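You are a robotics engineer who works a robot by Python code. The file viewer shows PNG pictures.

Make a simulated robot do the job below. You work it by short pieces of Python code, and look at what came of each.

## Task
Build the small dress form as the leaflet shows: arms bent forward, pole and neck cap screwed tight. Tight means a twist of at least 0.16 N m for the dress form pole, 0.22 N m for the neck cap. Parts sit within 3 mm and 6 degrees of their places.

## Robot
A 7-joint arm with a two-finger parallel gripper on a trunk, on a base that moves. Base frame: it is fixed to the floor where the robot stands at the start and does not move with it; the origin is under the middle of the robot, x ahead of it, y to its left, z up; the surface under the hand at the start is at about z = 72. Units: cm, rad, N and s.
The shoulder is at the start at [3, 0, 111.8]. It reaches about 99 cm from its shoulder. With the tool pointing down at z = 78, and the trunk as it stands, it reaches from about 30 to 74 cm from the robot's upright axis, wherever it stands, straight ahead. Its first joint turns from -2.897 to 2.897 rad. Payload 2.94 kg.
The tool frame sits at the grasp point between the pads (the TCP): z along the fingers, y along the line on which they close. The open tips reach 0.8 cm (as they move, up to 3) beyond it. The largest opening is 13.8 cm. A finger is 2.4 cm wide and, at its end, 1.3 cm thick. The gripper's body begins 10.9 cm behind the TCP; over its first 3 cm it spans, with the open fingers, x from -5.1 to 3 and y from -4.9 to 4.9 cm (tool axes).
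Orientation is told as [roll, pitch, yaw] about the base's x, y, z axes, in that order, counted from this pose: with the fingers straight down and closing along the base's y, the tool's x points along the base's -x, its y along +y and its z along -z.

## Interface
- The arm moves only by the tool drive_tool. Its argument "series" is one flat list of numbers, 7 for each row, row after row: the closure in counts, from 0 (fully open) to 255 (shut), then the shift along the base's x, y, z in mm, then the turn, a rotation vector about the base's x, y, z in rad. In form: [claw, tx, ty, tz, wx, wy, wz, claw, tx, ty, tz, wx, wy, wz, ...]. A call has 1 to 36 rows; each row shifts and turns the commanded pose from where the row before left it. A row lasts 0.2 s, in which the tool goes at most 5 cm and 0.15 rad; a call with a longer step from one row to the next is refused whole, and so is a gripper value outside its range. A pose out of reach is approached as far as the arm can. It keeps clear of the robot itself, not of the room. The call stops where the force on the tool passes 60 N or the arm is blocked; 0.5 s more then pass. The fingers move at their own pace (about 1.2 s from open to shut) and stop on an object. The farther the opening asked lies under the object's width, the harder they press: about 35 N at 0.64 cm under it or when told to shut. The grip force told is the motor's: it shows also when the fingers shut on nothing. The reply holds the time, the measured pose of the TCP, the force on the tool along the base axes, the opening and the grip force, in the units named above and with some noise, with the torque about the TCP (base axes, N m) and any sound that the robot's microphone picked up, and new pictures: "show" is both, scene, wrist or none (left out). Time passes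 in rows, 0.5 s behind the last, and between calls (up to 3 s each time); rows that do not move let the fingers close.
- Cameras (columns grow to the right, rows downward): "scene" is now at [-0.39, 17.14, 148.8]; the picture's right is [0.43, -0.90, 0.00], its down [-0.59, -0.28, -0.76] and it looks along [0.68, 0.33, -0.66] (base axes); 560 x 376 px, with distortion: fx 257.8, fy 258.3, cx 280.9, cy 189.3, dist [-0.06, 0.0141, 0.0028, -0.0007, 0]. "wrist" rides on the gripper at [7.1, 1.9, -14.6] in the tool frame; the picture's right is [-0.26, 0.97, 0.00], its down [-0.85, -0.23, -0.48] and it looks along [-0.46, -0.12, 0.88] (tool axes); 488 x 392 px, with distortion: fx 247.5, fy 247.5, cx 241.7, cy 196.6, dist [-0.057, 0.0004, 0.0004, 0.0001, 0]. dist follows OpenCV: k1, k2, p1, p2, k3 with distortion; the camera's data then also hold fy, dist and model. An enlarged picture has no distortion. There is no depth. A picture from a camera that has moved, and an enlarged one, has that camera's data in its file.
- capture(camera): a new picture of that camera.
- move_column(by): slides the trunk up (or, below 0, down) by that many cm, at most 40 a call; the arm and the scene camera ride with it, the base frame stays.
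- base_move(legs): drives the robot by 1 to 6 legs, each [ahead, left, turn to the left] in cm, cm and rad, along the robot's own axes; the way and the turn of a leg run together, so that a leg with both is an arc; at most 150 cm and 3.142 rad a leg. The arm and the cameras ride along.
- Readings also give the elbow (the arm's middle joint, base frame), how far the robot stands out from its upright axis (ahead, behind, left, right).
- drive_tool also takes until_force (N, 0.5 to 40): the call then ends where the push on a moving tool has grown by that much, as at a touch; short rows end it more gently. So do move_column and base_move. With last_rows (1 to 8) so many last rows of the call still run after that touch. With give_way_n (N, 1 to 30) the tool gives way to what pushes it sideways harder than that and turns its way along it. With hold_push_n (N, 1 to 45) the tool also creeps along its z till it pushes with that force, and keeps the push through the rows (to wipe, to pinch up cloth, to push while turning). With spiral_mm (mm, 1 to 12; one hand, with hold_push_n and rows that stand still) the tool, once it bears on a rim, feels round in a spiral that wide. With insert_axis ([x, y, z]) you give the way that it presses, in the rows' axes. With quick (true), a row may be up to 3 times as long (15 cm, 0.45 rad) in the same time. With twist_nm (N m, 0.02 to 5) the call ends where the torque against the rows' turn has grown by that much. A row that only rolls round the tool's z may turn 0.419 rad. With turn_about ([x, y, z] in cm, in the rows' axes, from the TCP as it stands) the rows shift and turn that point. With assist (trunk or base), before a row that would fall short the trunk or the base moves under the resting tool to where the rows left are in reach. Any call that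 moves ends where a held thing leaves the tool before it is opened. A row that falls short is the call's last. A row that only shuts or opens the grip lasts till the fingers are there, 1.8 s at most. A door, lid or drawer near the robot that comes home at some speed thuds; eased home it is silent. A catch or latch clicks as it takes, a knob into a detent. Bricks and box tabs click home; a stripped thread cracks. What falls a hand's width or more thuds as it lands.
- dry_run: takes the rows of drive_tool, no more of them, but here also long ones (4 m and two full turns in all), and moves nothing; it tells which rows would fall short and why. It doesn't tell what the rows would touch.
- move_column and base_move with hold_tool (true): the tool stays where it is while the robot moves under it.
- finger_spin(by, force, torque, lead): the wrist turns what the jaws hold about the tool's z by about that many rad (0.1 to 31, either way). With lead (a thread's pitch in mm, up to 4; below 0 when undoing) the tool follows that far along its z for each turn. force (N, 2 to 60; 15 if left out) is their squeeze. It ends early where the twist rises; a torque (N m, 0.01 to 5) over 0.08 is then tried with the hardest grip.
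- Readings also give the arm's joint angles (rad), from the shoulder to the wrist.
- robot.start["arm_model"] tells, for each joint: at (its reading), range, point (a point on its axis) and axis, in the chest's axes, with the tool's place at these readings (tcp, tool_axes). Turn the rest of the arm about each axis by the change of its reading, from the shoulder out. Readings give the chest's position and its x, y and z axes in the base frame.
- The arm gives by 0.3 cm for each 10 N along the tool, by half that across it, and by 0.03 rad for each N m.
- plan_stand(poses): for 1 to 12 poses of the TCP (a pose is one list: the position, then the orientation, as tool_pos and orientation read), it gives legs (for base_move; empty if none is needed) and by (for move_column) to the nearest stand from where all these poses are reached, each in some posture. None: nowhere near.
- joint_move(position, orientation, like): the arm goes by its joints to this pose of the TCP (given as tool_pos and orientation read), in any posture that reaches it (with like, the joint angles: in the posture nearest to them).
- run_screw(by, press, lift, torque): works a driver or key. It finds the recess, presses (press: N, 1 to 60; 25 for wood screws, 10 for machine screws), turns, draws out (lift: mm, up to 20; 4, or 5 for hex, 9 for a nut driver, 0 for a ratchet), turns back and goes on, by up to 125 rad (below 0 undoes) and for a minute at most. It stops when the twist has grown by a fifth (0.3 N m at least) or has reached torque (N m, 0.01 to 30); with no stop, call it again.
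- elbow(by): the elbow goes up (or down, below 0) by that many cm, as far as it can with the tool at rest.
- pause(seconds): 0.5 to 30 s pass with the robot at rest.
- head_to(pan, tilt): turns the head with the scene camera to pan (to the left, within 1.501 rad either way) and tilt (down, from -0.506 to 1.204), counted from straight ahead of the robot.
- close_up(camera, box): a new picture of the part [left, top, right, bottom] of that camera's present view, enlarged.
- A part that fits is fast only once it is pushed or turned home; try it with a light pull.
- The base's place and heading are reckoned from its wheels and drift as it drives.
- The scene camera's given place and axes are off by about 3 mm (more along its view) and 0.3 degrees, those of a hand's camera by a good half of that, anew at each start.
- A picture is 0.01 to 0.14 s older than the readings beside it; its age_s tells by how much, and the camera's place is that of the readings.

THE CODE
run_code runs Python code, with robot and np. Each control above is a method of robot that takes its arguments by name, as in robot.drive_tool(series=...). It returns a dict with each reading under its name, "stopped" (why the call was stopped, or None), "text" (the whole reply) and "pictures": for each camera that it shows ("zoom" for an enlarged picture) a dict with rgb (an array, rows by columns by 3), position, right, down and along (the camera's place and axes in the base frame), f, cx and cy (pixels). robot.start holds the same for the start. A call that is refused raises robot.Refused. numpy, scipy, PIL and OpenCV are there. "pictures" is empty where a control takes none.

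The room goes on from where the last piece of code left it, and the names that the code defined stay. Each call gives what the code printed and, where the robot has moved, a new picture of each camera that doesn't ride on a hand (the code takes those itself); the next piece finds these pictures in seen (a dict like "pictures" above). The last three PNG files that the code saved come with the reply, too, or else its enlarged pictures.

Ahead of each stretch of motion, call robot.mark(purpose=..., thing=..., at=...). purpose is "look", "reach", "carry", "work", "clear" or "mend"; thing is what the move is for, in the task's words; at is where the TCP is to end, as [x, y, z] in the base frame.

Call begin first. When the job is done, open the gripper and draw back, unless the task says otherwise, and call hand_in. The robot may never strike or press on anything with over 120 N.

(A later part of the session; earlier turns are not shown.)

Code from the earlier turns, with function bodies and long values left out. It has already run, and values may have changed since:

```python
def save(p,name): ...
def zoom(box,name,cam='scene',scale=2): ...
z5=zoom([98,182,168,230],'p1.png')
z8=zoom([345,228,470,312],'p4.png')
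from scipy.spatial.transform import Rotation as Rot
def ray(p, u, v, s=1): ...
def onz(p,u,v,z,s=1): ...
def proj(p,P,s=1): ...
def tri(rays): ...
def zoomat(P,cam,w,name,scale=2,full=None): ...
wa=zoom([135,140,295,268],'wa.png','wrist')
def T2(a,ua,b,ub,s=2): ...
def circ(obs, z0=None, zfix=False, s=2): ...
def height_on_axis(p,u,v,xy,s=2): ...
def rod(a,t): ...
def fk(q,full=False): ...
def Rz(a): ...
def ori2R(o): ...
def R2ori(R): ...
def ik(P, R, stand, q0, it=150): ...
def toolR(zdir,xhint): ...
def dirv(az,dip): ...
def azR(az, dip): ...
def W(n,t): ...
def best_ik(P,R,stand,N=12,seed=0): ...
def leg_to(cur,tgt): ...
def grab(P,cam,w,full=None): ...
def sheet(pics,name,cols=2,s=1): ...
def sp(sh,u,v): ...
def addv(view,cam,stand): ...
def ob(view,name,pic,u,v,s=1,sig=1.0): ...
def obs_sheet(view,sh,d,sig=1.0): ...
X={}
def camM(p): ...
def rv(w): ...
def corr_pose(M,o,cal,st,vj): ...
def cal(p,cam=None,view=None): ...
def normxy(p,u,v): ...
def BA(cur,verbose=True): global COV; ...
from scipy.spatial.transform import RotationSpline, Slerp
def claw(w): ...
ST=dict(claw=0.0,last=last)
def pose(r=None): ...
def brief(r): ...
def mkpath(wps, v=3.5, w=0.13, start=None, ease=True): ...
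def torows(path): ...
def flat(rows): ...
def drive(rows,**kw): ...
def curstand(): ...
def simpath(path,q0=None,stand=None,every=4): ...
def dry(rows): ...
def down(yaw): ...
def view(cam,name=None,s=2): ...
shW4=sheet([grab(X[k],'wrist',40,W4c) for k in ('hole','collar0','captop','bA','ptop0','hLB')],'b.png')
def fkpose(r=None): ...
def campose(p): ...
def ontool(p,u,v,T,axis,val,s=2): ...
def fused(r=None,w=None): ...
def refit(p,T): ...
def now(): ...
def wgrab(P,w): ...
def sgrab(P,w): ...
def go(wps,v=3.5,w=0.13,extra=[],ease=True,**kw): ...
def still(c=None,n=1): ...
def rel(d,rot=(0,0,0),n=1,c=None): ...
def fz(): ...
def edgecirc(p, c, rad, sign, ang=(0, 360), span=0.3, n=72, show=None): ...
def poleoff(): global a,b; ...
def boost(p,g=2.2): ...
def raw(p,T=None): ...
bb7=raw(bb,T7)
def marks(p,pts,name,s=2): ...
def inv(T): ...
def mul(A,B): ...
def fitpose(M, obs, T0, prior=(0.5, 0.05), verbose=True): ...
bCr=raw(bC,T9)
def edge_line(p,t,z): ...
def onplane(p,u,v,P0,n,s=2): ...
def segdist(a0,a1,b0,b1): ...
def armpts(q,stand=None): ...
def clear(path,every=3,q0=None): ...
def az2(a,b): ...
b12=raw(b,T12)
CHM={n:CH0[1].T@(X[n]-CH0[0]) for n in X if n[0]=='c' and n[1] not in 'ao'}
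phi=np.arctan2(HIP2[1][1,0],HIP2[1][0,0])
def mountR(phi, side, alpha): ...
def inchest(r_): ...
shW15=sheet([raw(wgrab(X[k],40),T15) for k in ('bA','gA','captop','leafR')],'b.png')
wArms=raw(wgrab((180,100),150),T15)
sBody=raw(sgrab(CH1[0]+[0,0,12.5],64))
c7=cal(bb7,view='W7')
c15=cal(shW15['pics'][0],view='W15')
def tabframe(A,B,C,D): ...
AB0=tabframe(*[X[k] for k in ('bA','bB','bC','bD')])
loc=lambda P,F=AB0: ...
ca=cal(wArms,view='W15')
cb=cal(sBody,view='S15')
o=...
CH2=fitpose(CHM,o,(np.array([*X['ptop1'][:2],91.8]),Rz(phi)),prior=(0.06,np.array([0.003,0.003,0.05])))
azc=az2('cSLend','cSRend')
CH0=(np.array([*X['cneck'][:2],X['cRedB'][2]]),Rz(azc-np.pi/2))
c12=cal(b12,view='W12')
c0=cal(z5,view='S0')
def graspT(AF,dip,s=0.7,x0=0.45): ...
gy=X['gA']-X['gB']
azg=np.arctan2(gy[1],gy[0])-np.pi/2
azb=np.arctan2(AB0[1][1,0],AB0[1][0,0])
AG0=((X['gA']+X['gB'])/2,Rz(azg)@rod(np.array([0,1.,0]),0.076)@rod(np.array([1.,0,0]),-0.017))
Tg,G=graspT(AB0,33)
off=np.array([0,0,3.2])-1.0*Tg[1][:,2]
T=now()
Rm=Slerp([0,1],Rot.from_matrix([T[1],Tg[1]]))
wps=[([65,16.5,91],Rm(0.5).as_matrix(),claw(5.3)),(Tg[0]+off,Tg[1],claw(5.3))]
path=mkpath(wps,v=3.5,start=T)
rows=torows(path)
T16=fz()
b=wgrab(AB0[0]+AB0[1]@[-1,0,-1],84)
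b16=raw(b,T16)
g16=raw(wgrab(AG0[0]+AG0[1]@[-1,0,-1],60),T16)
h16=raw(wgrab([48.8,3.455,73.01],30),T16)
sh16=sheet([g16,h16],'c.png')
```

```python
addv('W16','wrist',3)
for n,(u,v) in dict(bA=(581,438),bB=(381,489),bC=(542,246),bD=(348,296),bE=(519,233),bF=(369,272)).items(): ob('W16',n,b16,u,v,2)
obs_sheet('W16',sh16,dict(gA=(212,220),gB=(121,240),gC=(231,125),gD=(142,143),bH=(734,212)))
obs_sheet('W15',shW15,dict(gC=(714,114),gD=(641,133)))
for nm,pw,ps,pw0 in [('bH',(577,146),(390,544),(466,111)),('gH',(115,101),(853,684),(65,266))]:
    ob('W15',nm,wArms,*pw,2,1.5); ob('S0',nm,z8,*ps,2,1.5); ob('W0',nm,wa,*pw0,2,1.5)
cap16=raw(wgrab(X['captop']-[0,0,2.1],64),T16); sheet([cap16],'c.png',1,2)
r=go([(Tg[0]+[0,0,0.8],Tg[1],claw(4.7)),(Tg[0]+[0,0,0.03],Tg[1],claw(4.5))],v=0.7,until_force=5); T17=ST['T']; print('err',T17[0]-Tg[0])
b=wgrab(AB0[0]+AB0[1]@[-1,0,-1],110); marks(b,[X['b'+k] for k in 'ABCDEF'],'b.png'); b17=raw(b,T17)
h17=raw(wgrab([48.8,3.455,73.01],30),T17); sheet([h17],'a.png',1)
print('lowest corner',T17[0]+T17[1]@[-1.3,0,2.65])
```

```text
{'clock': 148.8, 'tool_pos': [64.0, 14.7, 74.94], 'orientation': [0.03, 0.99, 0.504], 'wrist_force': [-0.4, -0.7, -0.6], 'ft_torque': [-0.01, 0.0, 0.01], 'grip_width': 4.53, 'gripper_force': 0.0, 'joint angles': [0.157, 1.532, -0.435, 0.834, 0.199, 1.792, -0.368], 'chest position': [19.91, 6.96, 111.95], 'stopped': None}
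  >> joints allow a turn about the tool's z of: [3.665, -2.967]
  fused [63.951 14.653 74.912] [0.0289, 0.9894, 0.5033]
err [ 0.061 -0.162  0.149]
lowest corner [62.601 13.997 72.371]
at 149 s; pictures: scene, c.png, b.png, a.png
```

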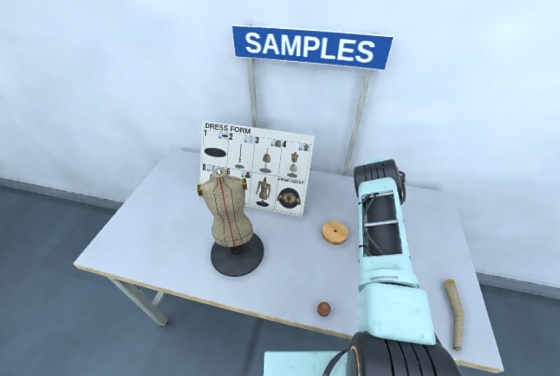

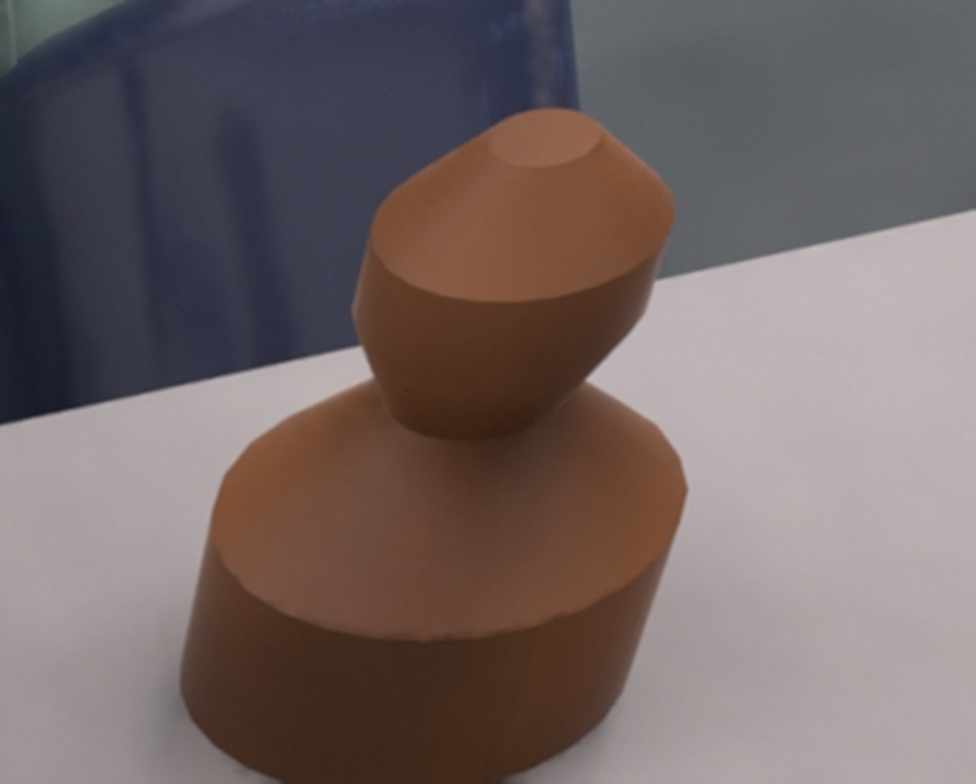

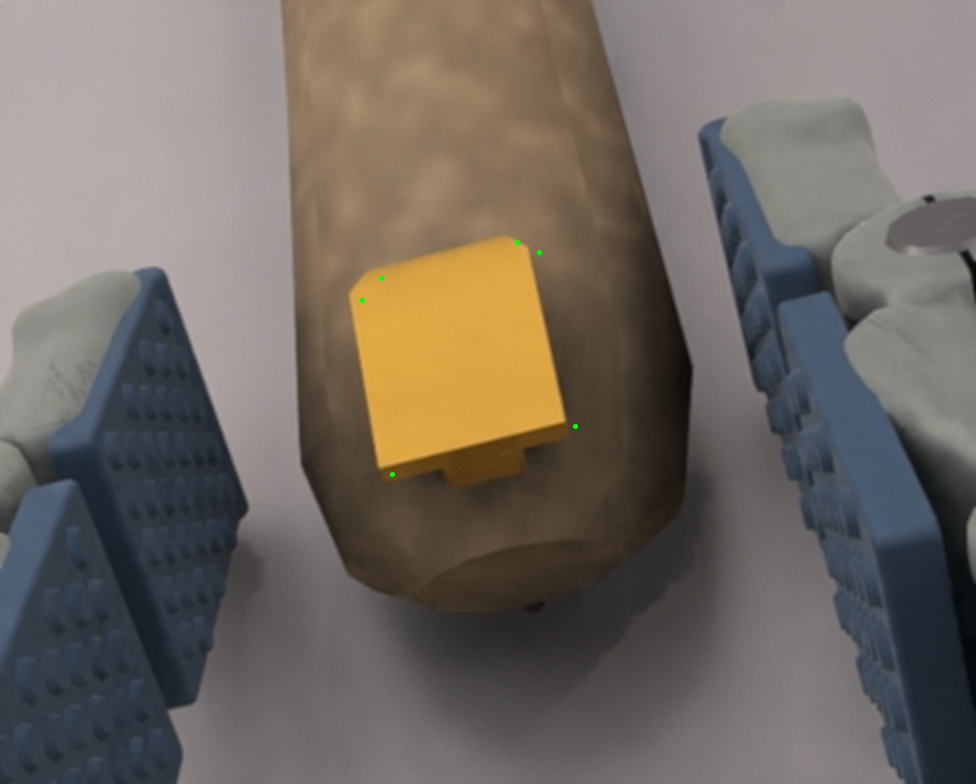

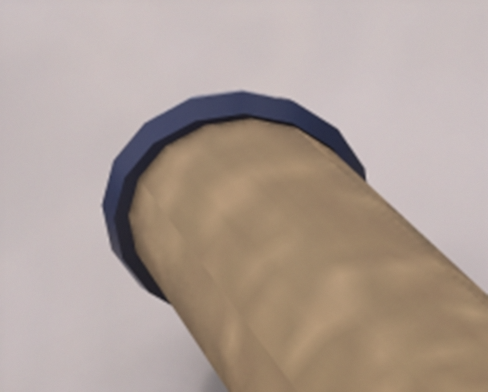

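```python
addv('W17','wrist',3)
for n,(u,v) in dict(bA=(566,421),bB=(378,468),bC=(528,247),bD=(349,294),bE=(508,236),bF=(367,272)).items(): ob('W17',n,b17,u,v,2)
ob('W17','bH',h17,236,203,1,2); ob('W16','captop',cap16,545,137,2)
r=drive([[claw(3.9),-0.3,0.7,-1.2,0,0,0],[claw(3.4),0,0,0,0,0,0],[claw(2.0),0,0,0,0,0,0]]); T18=fz()
BA(3)
AB0=tabframe(*[X[k] for k in ('bA','bB','bC','bD')]); AG0=tabframe(*[X[k] for k in ('gA','gB','gC','gD')]); print(AB0,AG0)
print([loc(X['b'+k],AB0) for k in 'ABCDEFH'],[loc(X['g'+k],AG0) for k in 'ABCDH'])
now()
b=wgrab(AB0[0]+AB0[1]@[-0.8,0,0],44); h=wgrab(X['bH'],30); marks(b,[X['b'+k] for k in 'ABCDEF'],'b.png'); marks(h,[X['bH']],'a.png',1); sheet([wgrab(AB0[0]+AB0[1]@[-1,0,-1],130)],'c.png',1,2)
```

```text
{'clock': 149.8, 'tool_pos': [63.92, 14.75, 74.72], 'orientation': [0.03, 0.99, 0.504], 'wrist_force': [-0.3, 0.5, -0.2], 'ft_torque': [0.01, 0.01, -0.03], 'grip_width': 3.35, 'gripper_force': 34.8, 'joint angles': [0.155, 1.536, -0.433, 0.833, 0.199, 1.792, -0.367], 'chest position': [19.9, 6.96, 111.95], 'stopped': None}
  >> mean force: [-0.11, -0.08, 0.27] | joints allow a turn about the tool's z of: [3.665, -2.967]
  fused [63.846 14.751 74.695] axis [-0.7461, -0.3778, -0.5483]
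rms 0.5155773319461945 out [('S3', 'cRbust', array([-2.6, -1.1]))]
scene [-0.081  0.305 -0.774] [-1.299 -2.448 -2.303] sd [0.063 0.086 0.062] [0.977 0.727 0.586]
wrist [-0.02   0.155  0.177] [ 1.481  2.292 -0.406] sd [0.032 0.026 0.049] [0.581 0.532 0.626]
{0: array([-0.171,  0.141,  0.002]), 1: array([-0.183,  0.229,  0.   ]), 2: array([-0.178,  0.174,  0.001])}
(array([63.886, 14.767, 75.119]), array([[ 0.884, -0.462,  0.074],
       [ 0.462,  0.887,  0.026],
       [-0.078,  0.011,  0.997]])) (array([68.595, -6.213, 75.083]), array([[ 0.892, -0.446,  0.073],
       [ 0.44 ,  0.894,  0.082],
       [-0.101, -0.041,  0.994]]))
[array([-0.009,  0.705,  0.001]), array([ 0.009, -0.705, -0.001]), array([-1.524,  0.707, -0.001]), array([-1.503, -0.707,  0.001]), array([-1.702,  0.562, -0.063]), array([-1.707, -0.547, -0.088]), array([-18.362,  -3.136,  -3.59 ])] [array([-0.006,  0.68 ,  0.005]), array([ 0.006, -0.68 , -0.005]), array([-1.485,  0.678, -0.005]), array([-1.491, -0.678,  0.005]), array([-18.335,   3.18 ,  -3.756])]
at 150 s; pictures: scene, b.png, a.png, c.png
```

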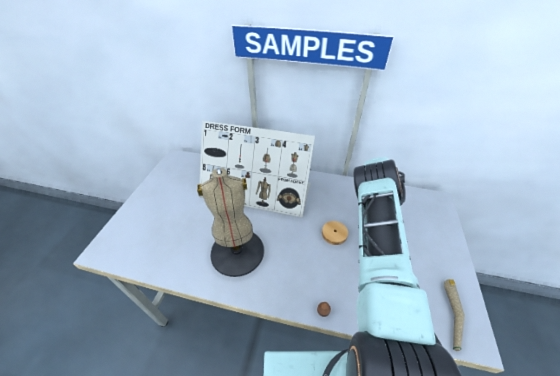

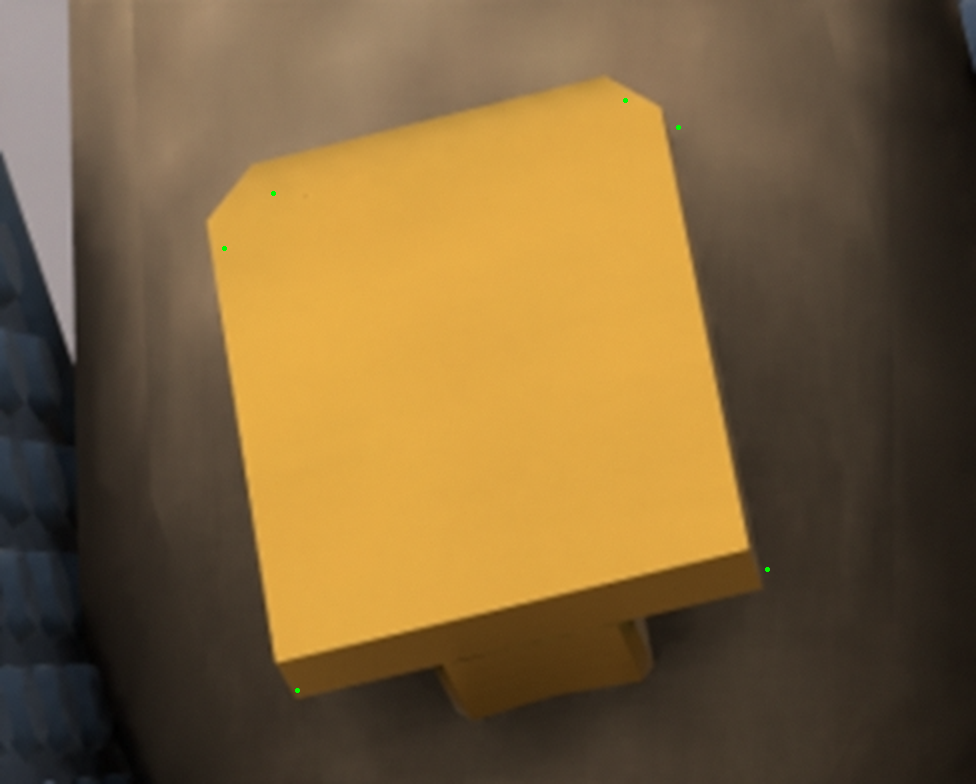

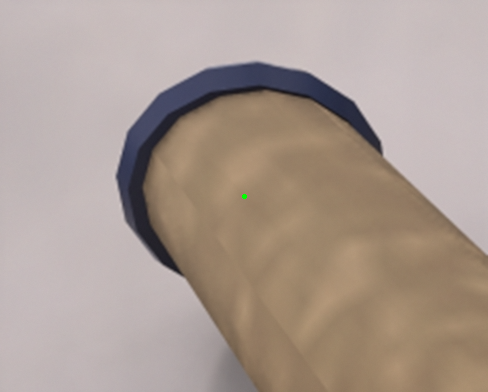

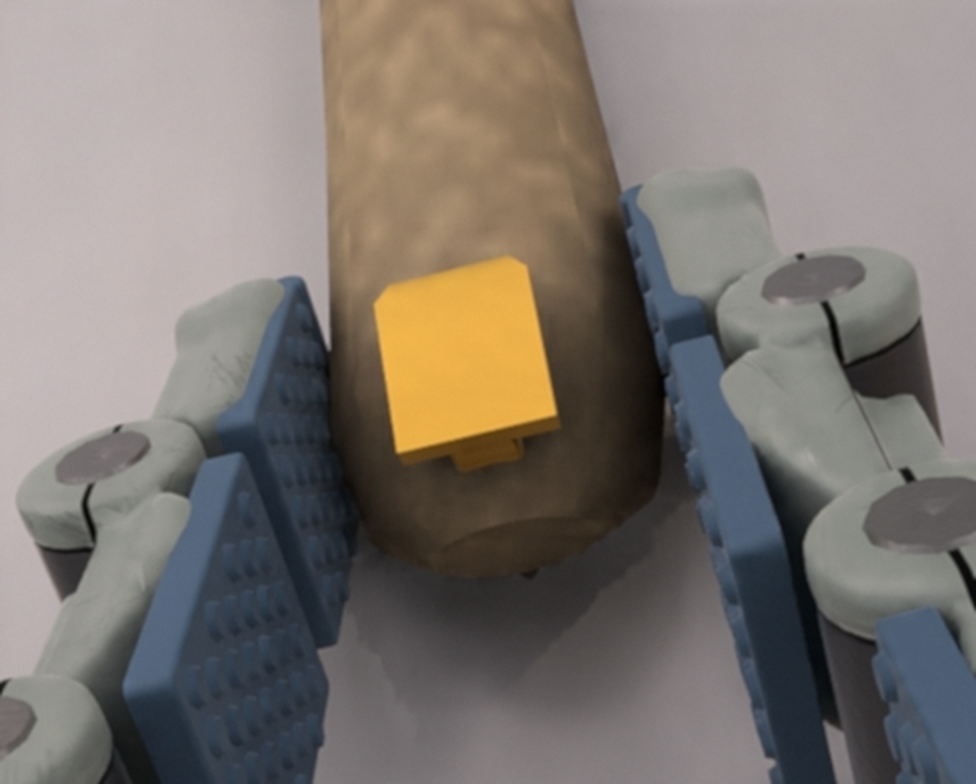

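```python
TABM=dict(A=[0,0.703,0],B=[0,-0.703,0],C=[-1.51,0.703,0],D=[-1.51,-0.703,0],E=[-1.705,0.553,-0.075],F=[-1.705,-0.553,-0.075],Ai=[0,0.703,-0.25],Bi=[0,-0.703,-0.25])
TABM={k:np.array(v,float) for k,v in TABM.items()}; TB=dict(TABM,H=np.array([-18.36,-3.16,-3.55])); TG=dict(TABM,H=np.array([-18.36,3.16,-3.55]))
o=[(b,n,u,v,2) for n,(u,v) in dict(A=(748,546),B=(274,662),C=(661,106),D=(206,220),E=(607,76),F=(253,164),Ai=(763,585),Bi=(298,699)).items()]+[(h,'H',250,174,1)]
Ab=fitpose(TB,o,AB0,prior=(np.array([0.1,0.1,0.05]),0.012)); BinT=mul(inv(ST['T']),Ab); print(BinT)
def seatT(CH,side,dz=0,dout=0):
    R=np.stack([[0,0,1.],[-side,0,0],[0,-side,0]],1); return mul(CH,(np.array([0,side*(5.505+dout),12.18+dz]),R))
PT1=X['ptop1'].copy(); CH2=(np.array([*PT1[:2],91.82]),Rz(np.radians(-135.63)))
Tt=mul(seatT(CH2,1,6.0,0.3),inv(BinT)); print(Tt[0],R2ori(Tt[1]))
def bodydist(P,CH,arms=False):
    p=loc(P,CH); w=9.8 if arms else 6.1
    d1=np.linalg.norm([max(abs(p[0])-4.6,0),max(abs(p[1])-w,0),max(p[2]-12.8,0)]); d2=np.linalg.norm([max(np.hypot(p[0],p[1])-2.2,0),max(p[2]-17.3,0)]); return round(min(d1,d2),1)
def check(path,AinT,TM,arms=False,every=1):
    P,R,C=path; q=np.array(ST['last']['joint angles'])
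    for i in range(len(P)):
        T=(P[i],R[i].as_matrix()); q,e=ik(*T,curstand(),q); pts=[T[0]+T[1]@np.array(x) for x in ([7.7,2.1,-15.7],[3,0,-11],[0,0,2.7])]
        if AinT is not None: A=mul(T,AinT); pts.append(A[0]+A[1]@TM['H'])
        if i%every==0 or e>2e-3: print(i,P[i].round(1),q.round(2),[float(bodydist(x,CH2,arms)) for x in pts],pts[-1].round(1),'ERR' if e>2e-3 else '')
T=ST['T']; Rm=Slerp([0,1],Rot.from_matrix([T[1],Tt[1]]))
wps=[(T[0]+[-0.7,-0.3,5],T[1],None),([60,20,97],Rm(0.35).as_matrix(),None),([55,33,112],Rm(0.72).as_matrix(),None),(Tt[0]+[2.5,-3,1.5],Rm(0.97).as_matrix(),None),(Tt[0],Tt[1],None)]
path=mkpath(wps,v=3.2,w=0.12,start=T); check(path,BinT,TB); rows=torows(path); dry(rows+[[ST['claw'],0,0,-60,0,0,0]])
```

```text
fit rms 0.53 d [-0.026 -0.058  0.082  0.006  0.005 -0.007] sd [0.02  0.015 0.036 0.004 0.003 0.001]
(array([ 0.427, -0.035, -0.271]), array([[-0.612, -0.001,  0.791],
       [-0.006,  1.   , -0.003],
       [-0.791, -0.006, -0.612]]))
[ 45.47   50.796 110.047] [-0.007 -0.659 -0.795]
0 [63.8 14.8 74.7] [ 0.16  1.54 -0.43  0.83  0.2   1.79 -0.37] [39.6, 41.2, 39.3, 44.8] [48.7  3.5 73. ] 
1 [63.7 14.6 75.9] [ 0.15  1.5  -0.44  0.88  0.19  1.78 -0.38] [39.6, 41.1, 39.4, 44.9] [48.6  3.3 74.3] 
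2 [63.3 14.5 78.4] [ 0.13  1.43 -0.45  0.97  0.18  1.77 -0.39] [39.5, 41.0, 39.3, 45.0] [48.2  3.2 76.7] 
3 [62.9 14.5 81.4] [ 0.1   1.31 -0.47  1.11  0.19  1.71 -0.37] [38.7, 40.5, 39.0, 44.3] [47.5  3.7 79. ] 
4 [62.4 15.  84.4] [ 0.05  1.18 -0.5   1.26  0.21  1.63 -0.31] [37.2, 39.5, 38.4, 43.0] [46.8  5.  80.6] 
5 [61.9 15.8 87.3] [-0.    1.06 -0.53  1.38  0.23  1.57 -0.25] [35.4, 38.1, 37.4, 41.3] [46.2  6.6 82.2] 
6 [61.4 16.9 90.2] [-0.06  0.95 -0.57  1.48  0.24  1.52 -0.17] [33.4, 36.5, 36.3, 39.5] [45.8  8.4 83.6] 
7 [60.9 18.1 93. ] [-0.13  0.84 -0.62  1.56  0.25  1.47 -0.09] [31.5, 34.7, 35.0, 37.5] [45.5 10.4 85.1] 
8 [60.3 19.4 95.7] [-0.21  0.74 -0.66  1.63  0.25  1.43  0.01] [29.7, 32.8, 33.7, 35.5] [45.4 12.4 86.4] 
9 [59.7 20.7 98.3] [-0.3   0.64 -0.71  1.69  0.24  1.4   0.13] [28.1, 31.0, 32.3, 33.6] [45.4 14.3 87.7] 
10 [ 59.1  22.1 101. ] [-0.39  0.55 -0.76  1.73  0.21  1.38  0.25] [26.9, 29.5, 30.9, 31.6] [45.5 16.3 89.2] 
11 [ 58.5  23.6 103.6] [-0.49  0.48 -0.8   1.75  0.17  1.37  0.38] [26.0, 28.3, 29.4, 29.7] [45.7 18.2 90.8] 
12 [ 57.9  25.3 106.2] [-0.6   0.41 -0.84  1.75  0.13  1.37  0.52] [25.2, 27.1, 27.8, 27.7] [45.9 20.3 92.4] 
13 [ 57.2  27.2 108.5] [-0.71  0.35 -0.87  1.75  0.08  1.37  0.68] [24.6, 26.1, 26.0, 25.5] [46.2 22.5 93.8] 
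14 [ 56.4  29.3 110.6] [-0.83  0.3  -0.9   1.74  0.02  1.37  0.86] [23.3, 24.8, 24.1, 23.2] [46.6 25.  95. ] 
15 [ 55.5  31.7 111.8] [-0.94  0.28 -0.91  1.73 -0.05  1.36  1.05] [21.2, 23.2, 22.1, 20.7] [47.1 27.6 95.4] 
16 [ 54.4  34.3 112. ] [-1.04  0.29 -0.92  1.73 -0.09  1.34  1.23] [18.4, 20.8, 19.7, 18.1] [47.4 30.4 94.9] 
17 [ 53.3  37.2 112. ] [-1.12  0.33 -0.91  1.7  -0.12  1.34  1.38] [15.8, 17.7, 17.1, 15.4] [47.5 33.3 94.4] 
18 [ 52.   40.  111.9] [-1.18  0.39 -0.91  1.66 -0.13  1.35  1.51] [13.8, 14.8, 14.5, 12.8] [47.5 36.1 94. ] 
19 [ 50.7  42.8 111.8] [-1.22  0.46 -0.91  1.61 -0.13  1.38  1.62] [12.6, 12.4, 11.9, 10.4] [47.4 38.9 93.6] 
20 [ 49.3  45.6 111.7] [-1.26  0.53 -0.9   1.54 -0.13  1.41  1.73] [11.6, 10.5, 9.4, 8.1] [47.2 41.5 93.3] 
21 [ 47.7  48.2 111.5] [-1.29  0.62 -0.9   1.46 -0.12  1.46  1.83] [11.2, 9.5, 7.0, 6.1] [46.8 43.9 93.1] 
22 [ 46.2  50.  110.6] [-1.31  0.67 -0.89  1.42 -0.11  1.48  1.88] [11.2, 8.4, 4.8, 4.2] [45.8 45.6 92.2] 
23 [ 45.5  50.8 110. ] [-1.32  0.7  -0.89  1.4  -0.1   1.49  1.91] [11.4, 7.8, 3.8, 3.3] [45.3 46.4 91.6] 
DRY every row is in reach
at 150 s; pictures: scene
```

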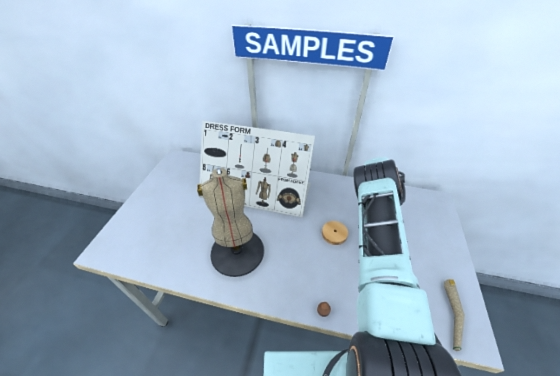

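```python
Tf=mul(seatT(CH2,1),inv(BinT))
robot.mark(purpose='carry',thing='left arm of the dress form',at=[float(x) for x in Tf[0]])
r=drive(rows); T=fz(); SRAW=view('scene'); view('wrist','w.png')
for side,s_ in ((1,'L'),(-1,'R')):
    for nm,p in dict(bF=(0.77,5.475),bB=(-0.77,5.475),lF=(0.77,5.785),lB=(-0.77,5.785)).items(): CHM['s'+s_+nm]=np.array([p[0],side*p[1],12.18])
def allpts(A,TM,CH): return [A[0]+A[1]@TM[n] for n in TM]+[CH[0]+CH[1]@CHM[n] for n in CHM if CHM[n][2]>12]
A=mul(T,BinT); print('tab rel seat',mul(inv(seatT(CH2,1)),A))
b=wgrab(CH2[0]+CH2[1]@[0,4,15.5],150); marks(b,allpts(A,TB,CH2)+[PT1],'b.png')
a=sgrab(CH2[0]+CH2[1]@[0,3,13],90); marks(a,allpts(A,TB,CH2)+[PT1],'a.png')
```

```text
{'clock': 155.0, 'tool_pos': [45.74, 50.72, 109.82], 'orientation': [-0.011, -0.656, -0.794], 'wrist_force': [0.0, -0.1, -0.8], 'ft_torque': [0.04, 0.0, -0.02], 'grip_width': 3.35, 'gripper_force': 35.0, 'joint angles': [-1.33, 0.721, -0.93, 1.395, -0.063, 1.491, 1.88], 'chest position': [19.91, 6.95, 111.9], 'stopped': None}
  >> joints allow a turn about the tool's z of: [1.92, -5.411]
  fused [ 45.702  50.786 109.807] axis [0.4194, -0.4432, -0.7923]
tab rel seat (array([ 5.761,  0.16 , -0.469]), array([[ 1.   , -0.003,  0.003],
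       [ 0.003,  1.   ,  0.002],
       [-0.003, -0.002,  1.   ]]))
at 155 s; pictures: scene, w.png, b.png, a.png
```

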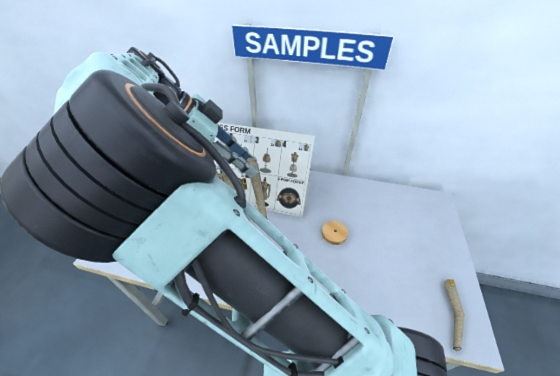

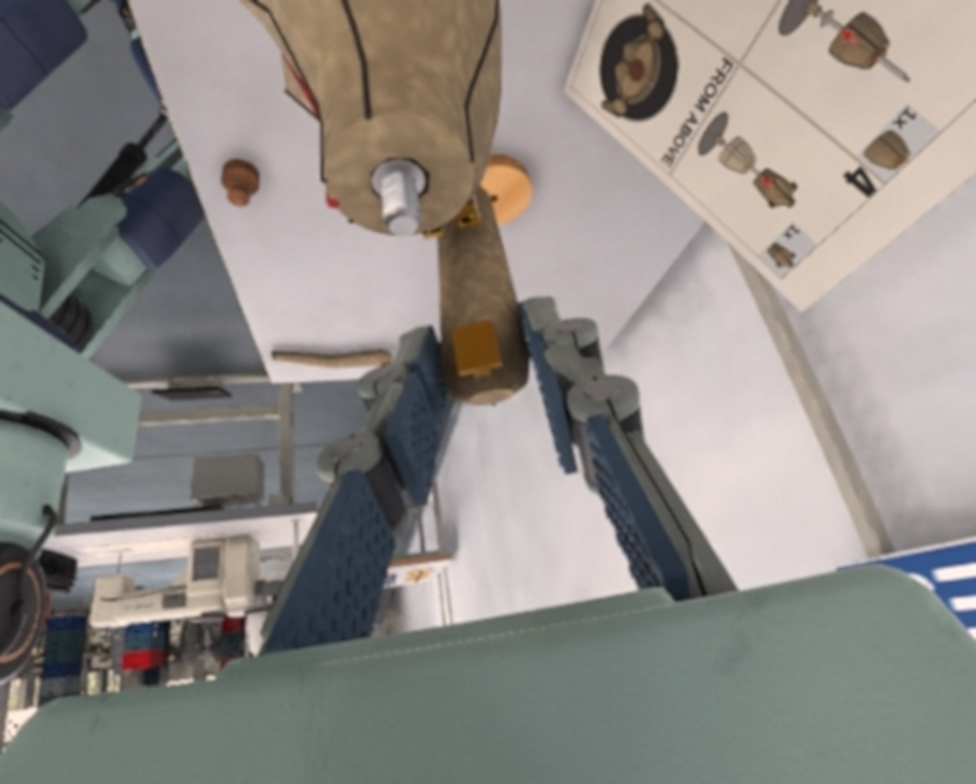

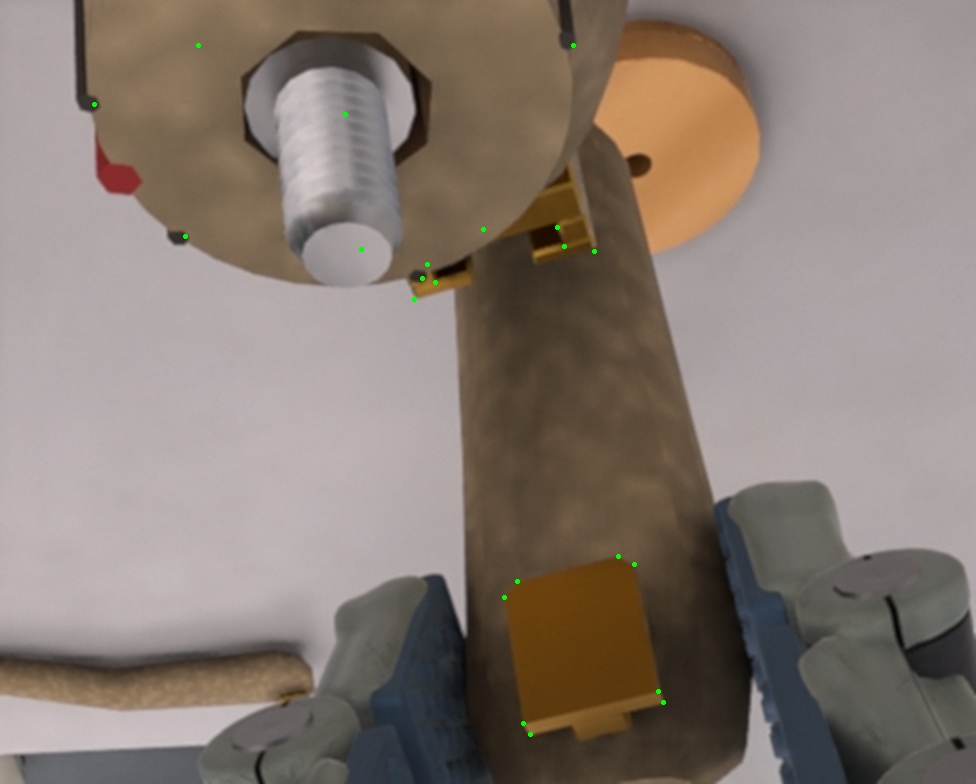

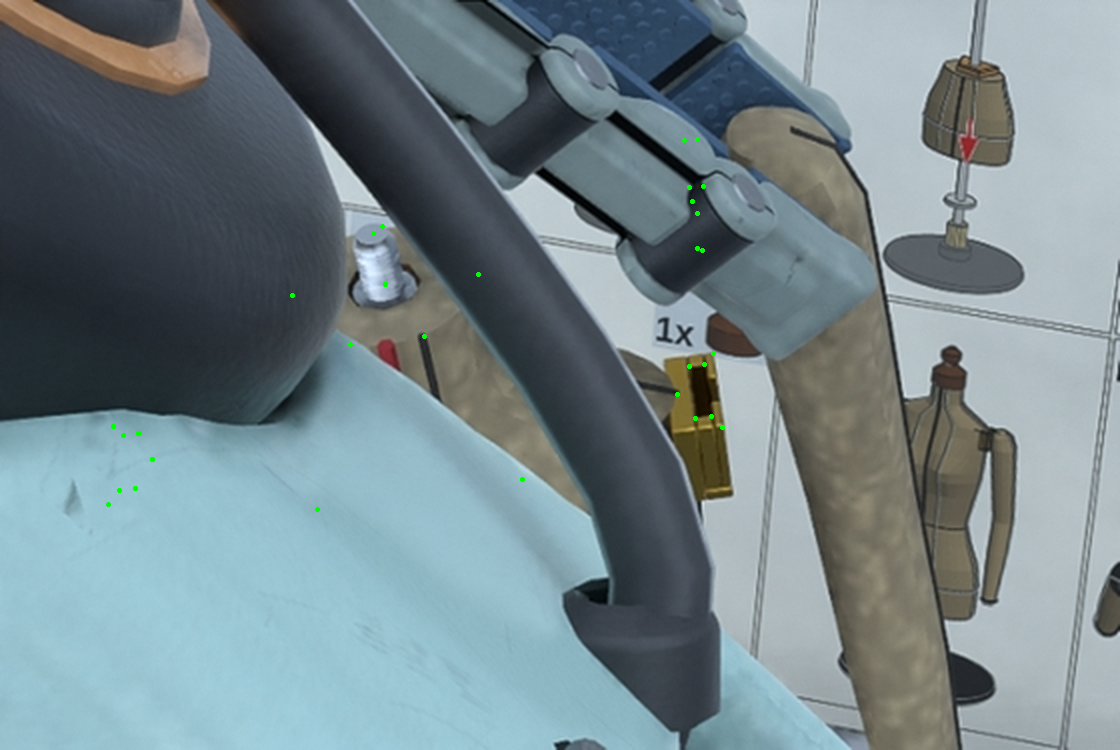

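```python
P,e=tri([ray(cal(bb7,view='W7'),817,184,2),ray(cal(b16,view='W16'),545,629,2),ray(cal(b17,view='W17'),535,605,2),ray(cal(shW4['pics'][3],view='W4'),686-488,524-392)]); print(loc(P,AB0),e)
TB['S']=loc(P,AB0); TG['S']=TB['S']*[1,-1,1]
o=[(b,n,u,v,2) for n,(u,v) in dict(cRT=(88,103),cLT=(178,237),cSLT=(417,277),cBT=(567,41),cneck=(338,112),ckLB=(591,249),ckLF=(413,298),sLbB=(556,226),sLlB=(563,244)).items()]
CHw=fitpose(CHM,o,CH2,prior=(0.08,np.array([0.003,0.003,0.008])))
relw=mul(inv(seatT(CHw,1)),A); print('wrist rel',relw[0],Rot.from_matrix(relw[1]).as_rotvec())
print('seam pred',proj(a,A[0]+A[1]@TB['S'],2))
S_=seatT(CH2,1); d=S_[1]@(np.array([2.25,0,-0.04])-relw[0]); print(d)
r=drive(rel(d*[0.5,0.5,0.55],n=2)+rel(d*[0.5,0.5,0.3],n=2)+rel(d*[0,0,0.15],n=1)); T=fz(); SRAW=view('scene')
A=mul(T,BinT); print('tab rel seat',mul(inv(seatT(CH2,1)),A)[0])
b=wgrab((230,120),290); marks(b,allpts(A,TB,CH2)+[PT1],'b.png')
a=sgrab(CH2[0]+CH2[1]@[0,6,13],50); marks(a,allpts(A,TB,CH2)+[PT1],'a.png')
```

```text
[ 0.511  0.014 -2.04 ] [0.013710460436193152, 0.009892836915668017, 0.020834912571746227, 0.015709444957646805]
  fit rms 0.54 d [-0.056 -0.001  0.007 -0.    -0.     0.005] sd [0.032 0.037 0.029 0.002 0.002 0.002]
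wrist rel [ 5.753  0.169 -0.514] [-0.007  0.003  0.003]
seam pred [[792.38  130.795]]
[-0.452  0.221 -3.503]
{'clock': 156.2, 'tool_pos': [45.13, 51.12, 106.54], 'orientation': [-0.011, -0.656, -0.794], 'wrist_force': [0.1, 0.3, -0.2], 'ft_torque': [-0.01, 0.0, 0.0], 'grip_width': 3.35, 'gripper_force': 34.8, 'joint angles': [-1.346, 0.766, -0.932, 1.435, -0.023, 1.433, 1.899], 'chest position': [19.9, 6.96, 111.9], 'stopped': None}
  >> joints allow a turn about the tool's z of: [1.92, -5.411]
  fused [ 45.122  51.082 106.585] axis [0.4192, -0.4431, -0.7924]
tab rel seat [ 2.54  -0.048  0.148]
at 156 s; pictures: scene, b.png, a.png
```

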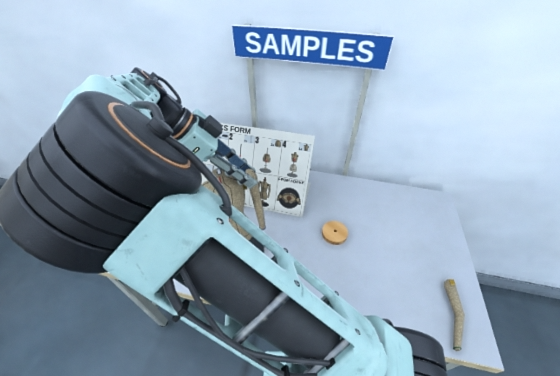

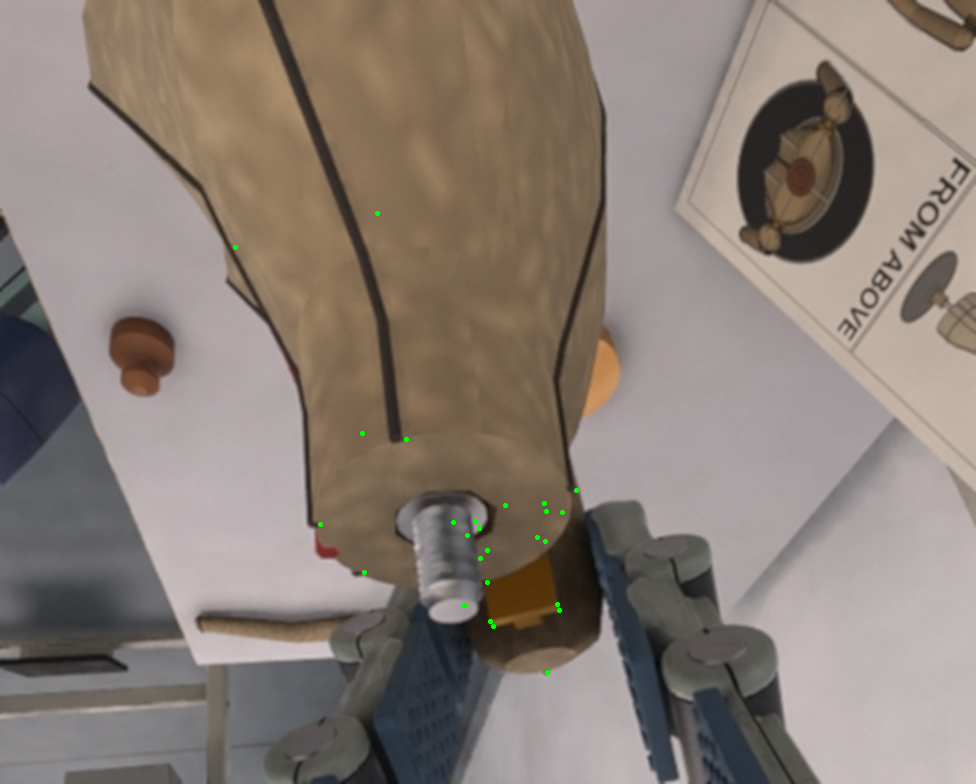

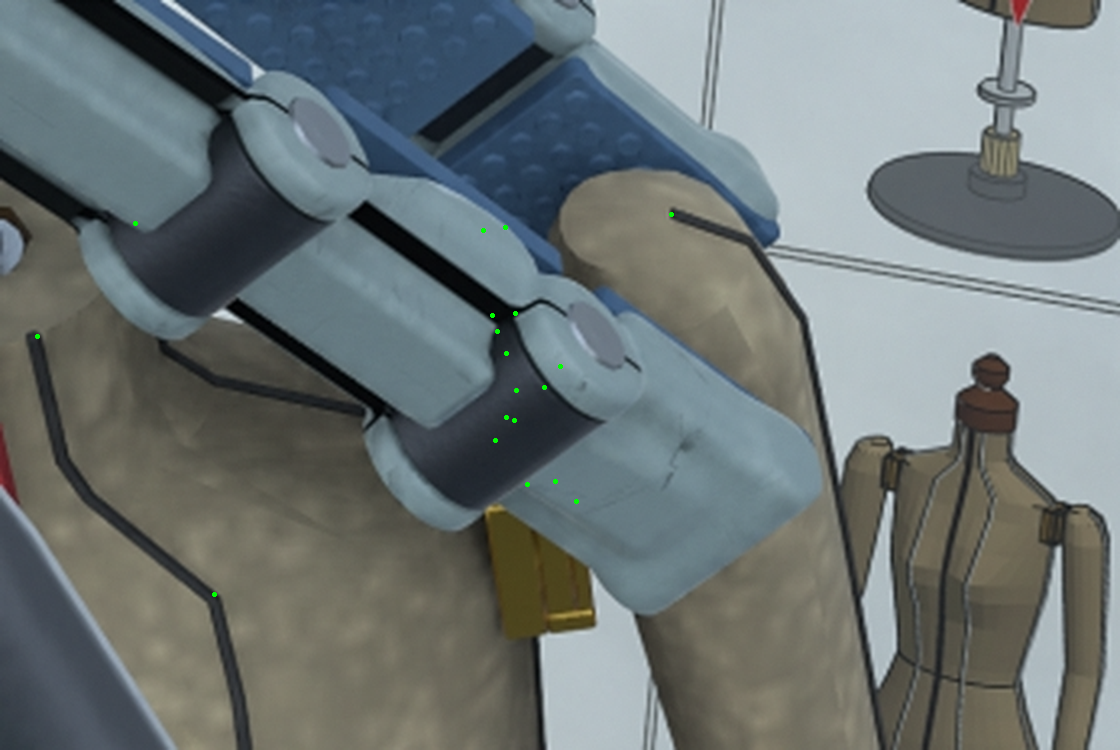

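```python
o=[(b,n,u,v,2) for n,(u,v) in dict(cRT=(311,524),cLT=(356,573),cSRT=(396,439),cBT=(571,489),cneck=(444,521),cRbust=(90,86)).items()]
CHw=fitpose(CHM,o,(CH2[0],Rz(0.004)@CH2[1]),prior=(0.08,np.array([0.003,0.003,0.004])))
relw=mul(inv(seatT(CHw,1)),A); print('wrist rel',relw[0],Rot.from_matrix(relw[1]).as_rotvec())
# socket's lower front corner, learnt from the unobstructed view
cb=cal(sBody,view='S15')
kl=loc(onplane(cb,981,492,CH2[0]+CH2[1]@[1.09,0,0],CH2[1][:,0]),CH2); kl2=loc(onplane(cb,914,503,CH2[0]+CH2[1]@[1.09,0,0],CH2[1][:,0]),CH2); print(kl,kl2)
print(loc(onplane(a,595,625,CH2[0]+CH2[1]@[1.09,0,0],CH2[1][:,0]),CH2),loc(onplane(a,507,639,CH2[0]+CH2[1]@[1.09,0,0],CH2[1][:,0]),CH2))
print('slot in S15',[loc(onz(cb,u,v,CH2[0][2]+12.18,2),CH2) for u,v in [(921,313),(943,311),(931,384),(953,382)]])
```

```text
fit rms 0.71 d [-0.128 -0.045  0.02  -0.003  0.     0.002] sd [0.03  0.039 0.03  0.002 0.002 0.003]
wrist rel [2.511 0.014 0.067] [-0.008  0.005  0.001]
[ 1.09   6.013 10.241] [ 1.09   5.036 10.191]
[ 1.09   6.005 10.177] [ 1.09   5.008 10.132]
slot in S15 [array([-0.765,  5.49 , 12.18 ]), array([-0.751,  5.807, 12.18 ]), array([ 0.734,  5.515, 12.18 ]), array([ 0.75 ,  5.828, 12.18 ])]
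at 156 s; pictures: none, as the robot has not moved
```

```python
d=S_[1]@np.array([-0.55,0.0,-0.11]); r=drive(rel(d,n=2)); T=fz(); SRAW=view('scene')
A=mul(T,BinT); print('tab rel seat',mul(inv(seatT(CH2,1)),A)[0])
b=wgrab((225,150),150); marks(b,allpts(A,TB,CH2)+[PT1],'b.png')
a=sgrab(CH2[0]+CH2[1]@[0,6,13],50); marks(a,allpts(A,TB,CH2)+[PT1],'a.png')
```

```text
{'clock': 156.9, 'tool_pos': [45.22, 51.06, 105.96], 'orientation': [-0.011, -0.654, -0.796], 'wrist_force': [0.7, 0.5, -0.3], 'ft_torque': [0.02, 0.02, -0.02], 'grip_width': 3.35, 'gripper_force': 35.1, 'joint angles': [-1.346, 0.77, -0.93, 1.445, -0.021, 1.419, 1.902], 'chest position': [19.91, 6.96, 111.9], 'stopped': None}
  >> joints allow a turn about the tool's z of: [1.92, -5.411]
  fused [ 45.225  51.028 106.018] axis [0.4191, -0.4423, -0.7929]
tab rel seat [ 1.973 -0.012  0.038]
at 157 s; pictures: scene, b.png, a.png
```

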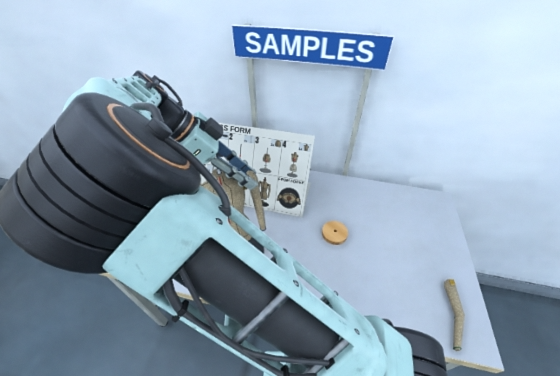

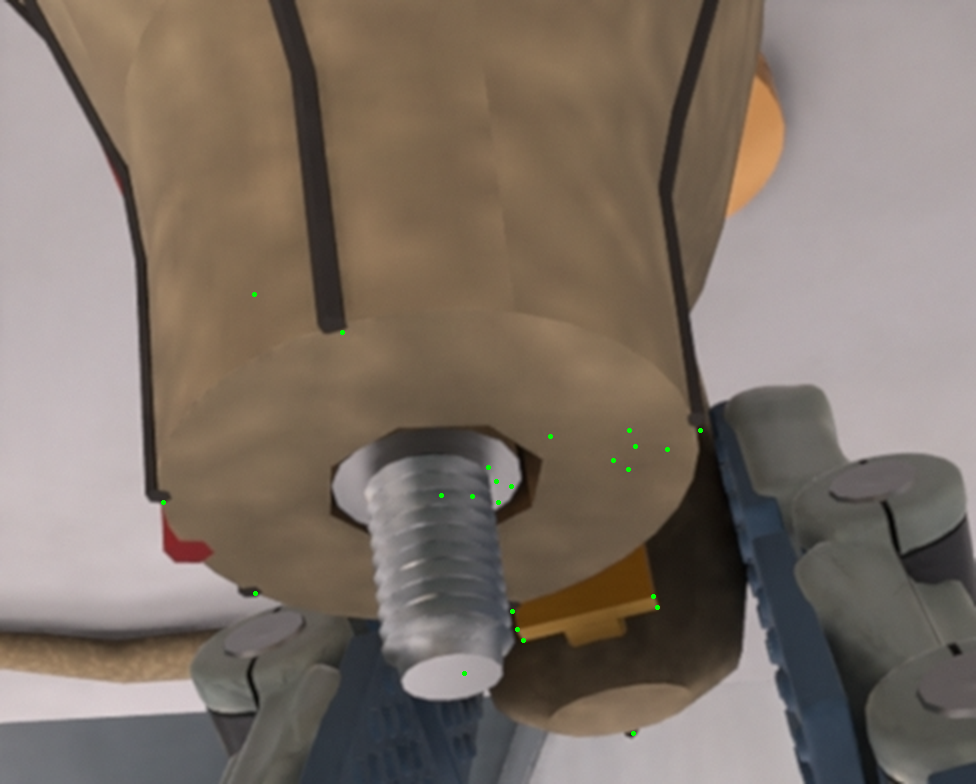

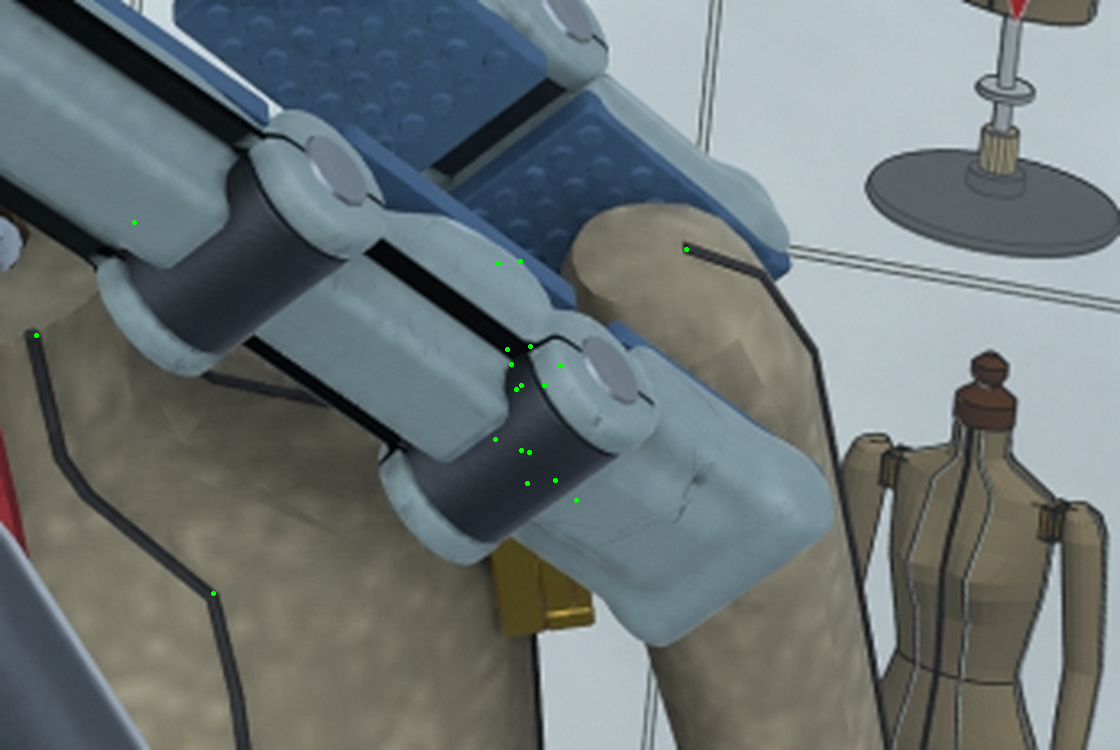

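```python
d=S_[1]@np.array([-2.6,0.0,0.0]); r=drive(rel(d,n=14),until_force=6); T=fz(); SRAW=view('scene')
A=mul(T,BinT); print('tab rel seat',mul(inv(seatT(CH2,1)),A)[0])
view('wrist','w.png')
a=sgrab(CH2[0]+CH2[1]@[0,6,11],60); marks(a,allpts(A,TB,CH2)+[PT1],'a.png')
```

```text
{'clock': 160.2, 'tool_pos': [45.28, 51.0, 103.77], 'orientation': [-0.011, -0.654, -0.796], 'wrist_force': [-0.1, 0.3, 0.4], 'ft_torque': [0.03, 0.0, 0.01], 'grip_width': 3.35, 'gripper_force': 35.0, 'joint angles': [-1.34, 0.792, -0.915, 1.471, -0.009, 1.375, 1.916], 'chest position': [19.9, 6.96, 111.9], 'stopped': "stopped in row 14: the force on the tool changed by as much as was asked; the commanded pose now lies on the row's line, as far along as the tool got"}
  >> joints allow a turn about the tool's z of: [1.92, -5.411] | stopped in row 14: the force on the tool changed by as much as was asked; the commanded pose now lies on the row's line, as far along as the tool got
  fused [ 45.295  50.999 103.885] axis [0.4188, -0.4422, -0.7931]
tab rel seat [-0.16   0.018 -0.032]
at 160 s; pictures: scene, w.png, a.png
```

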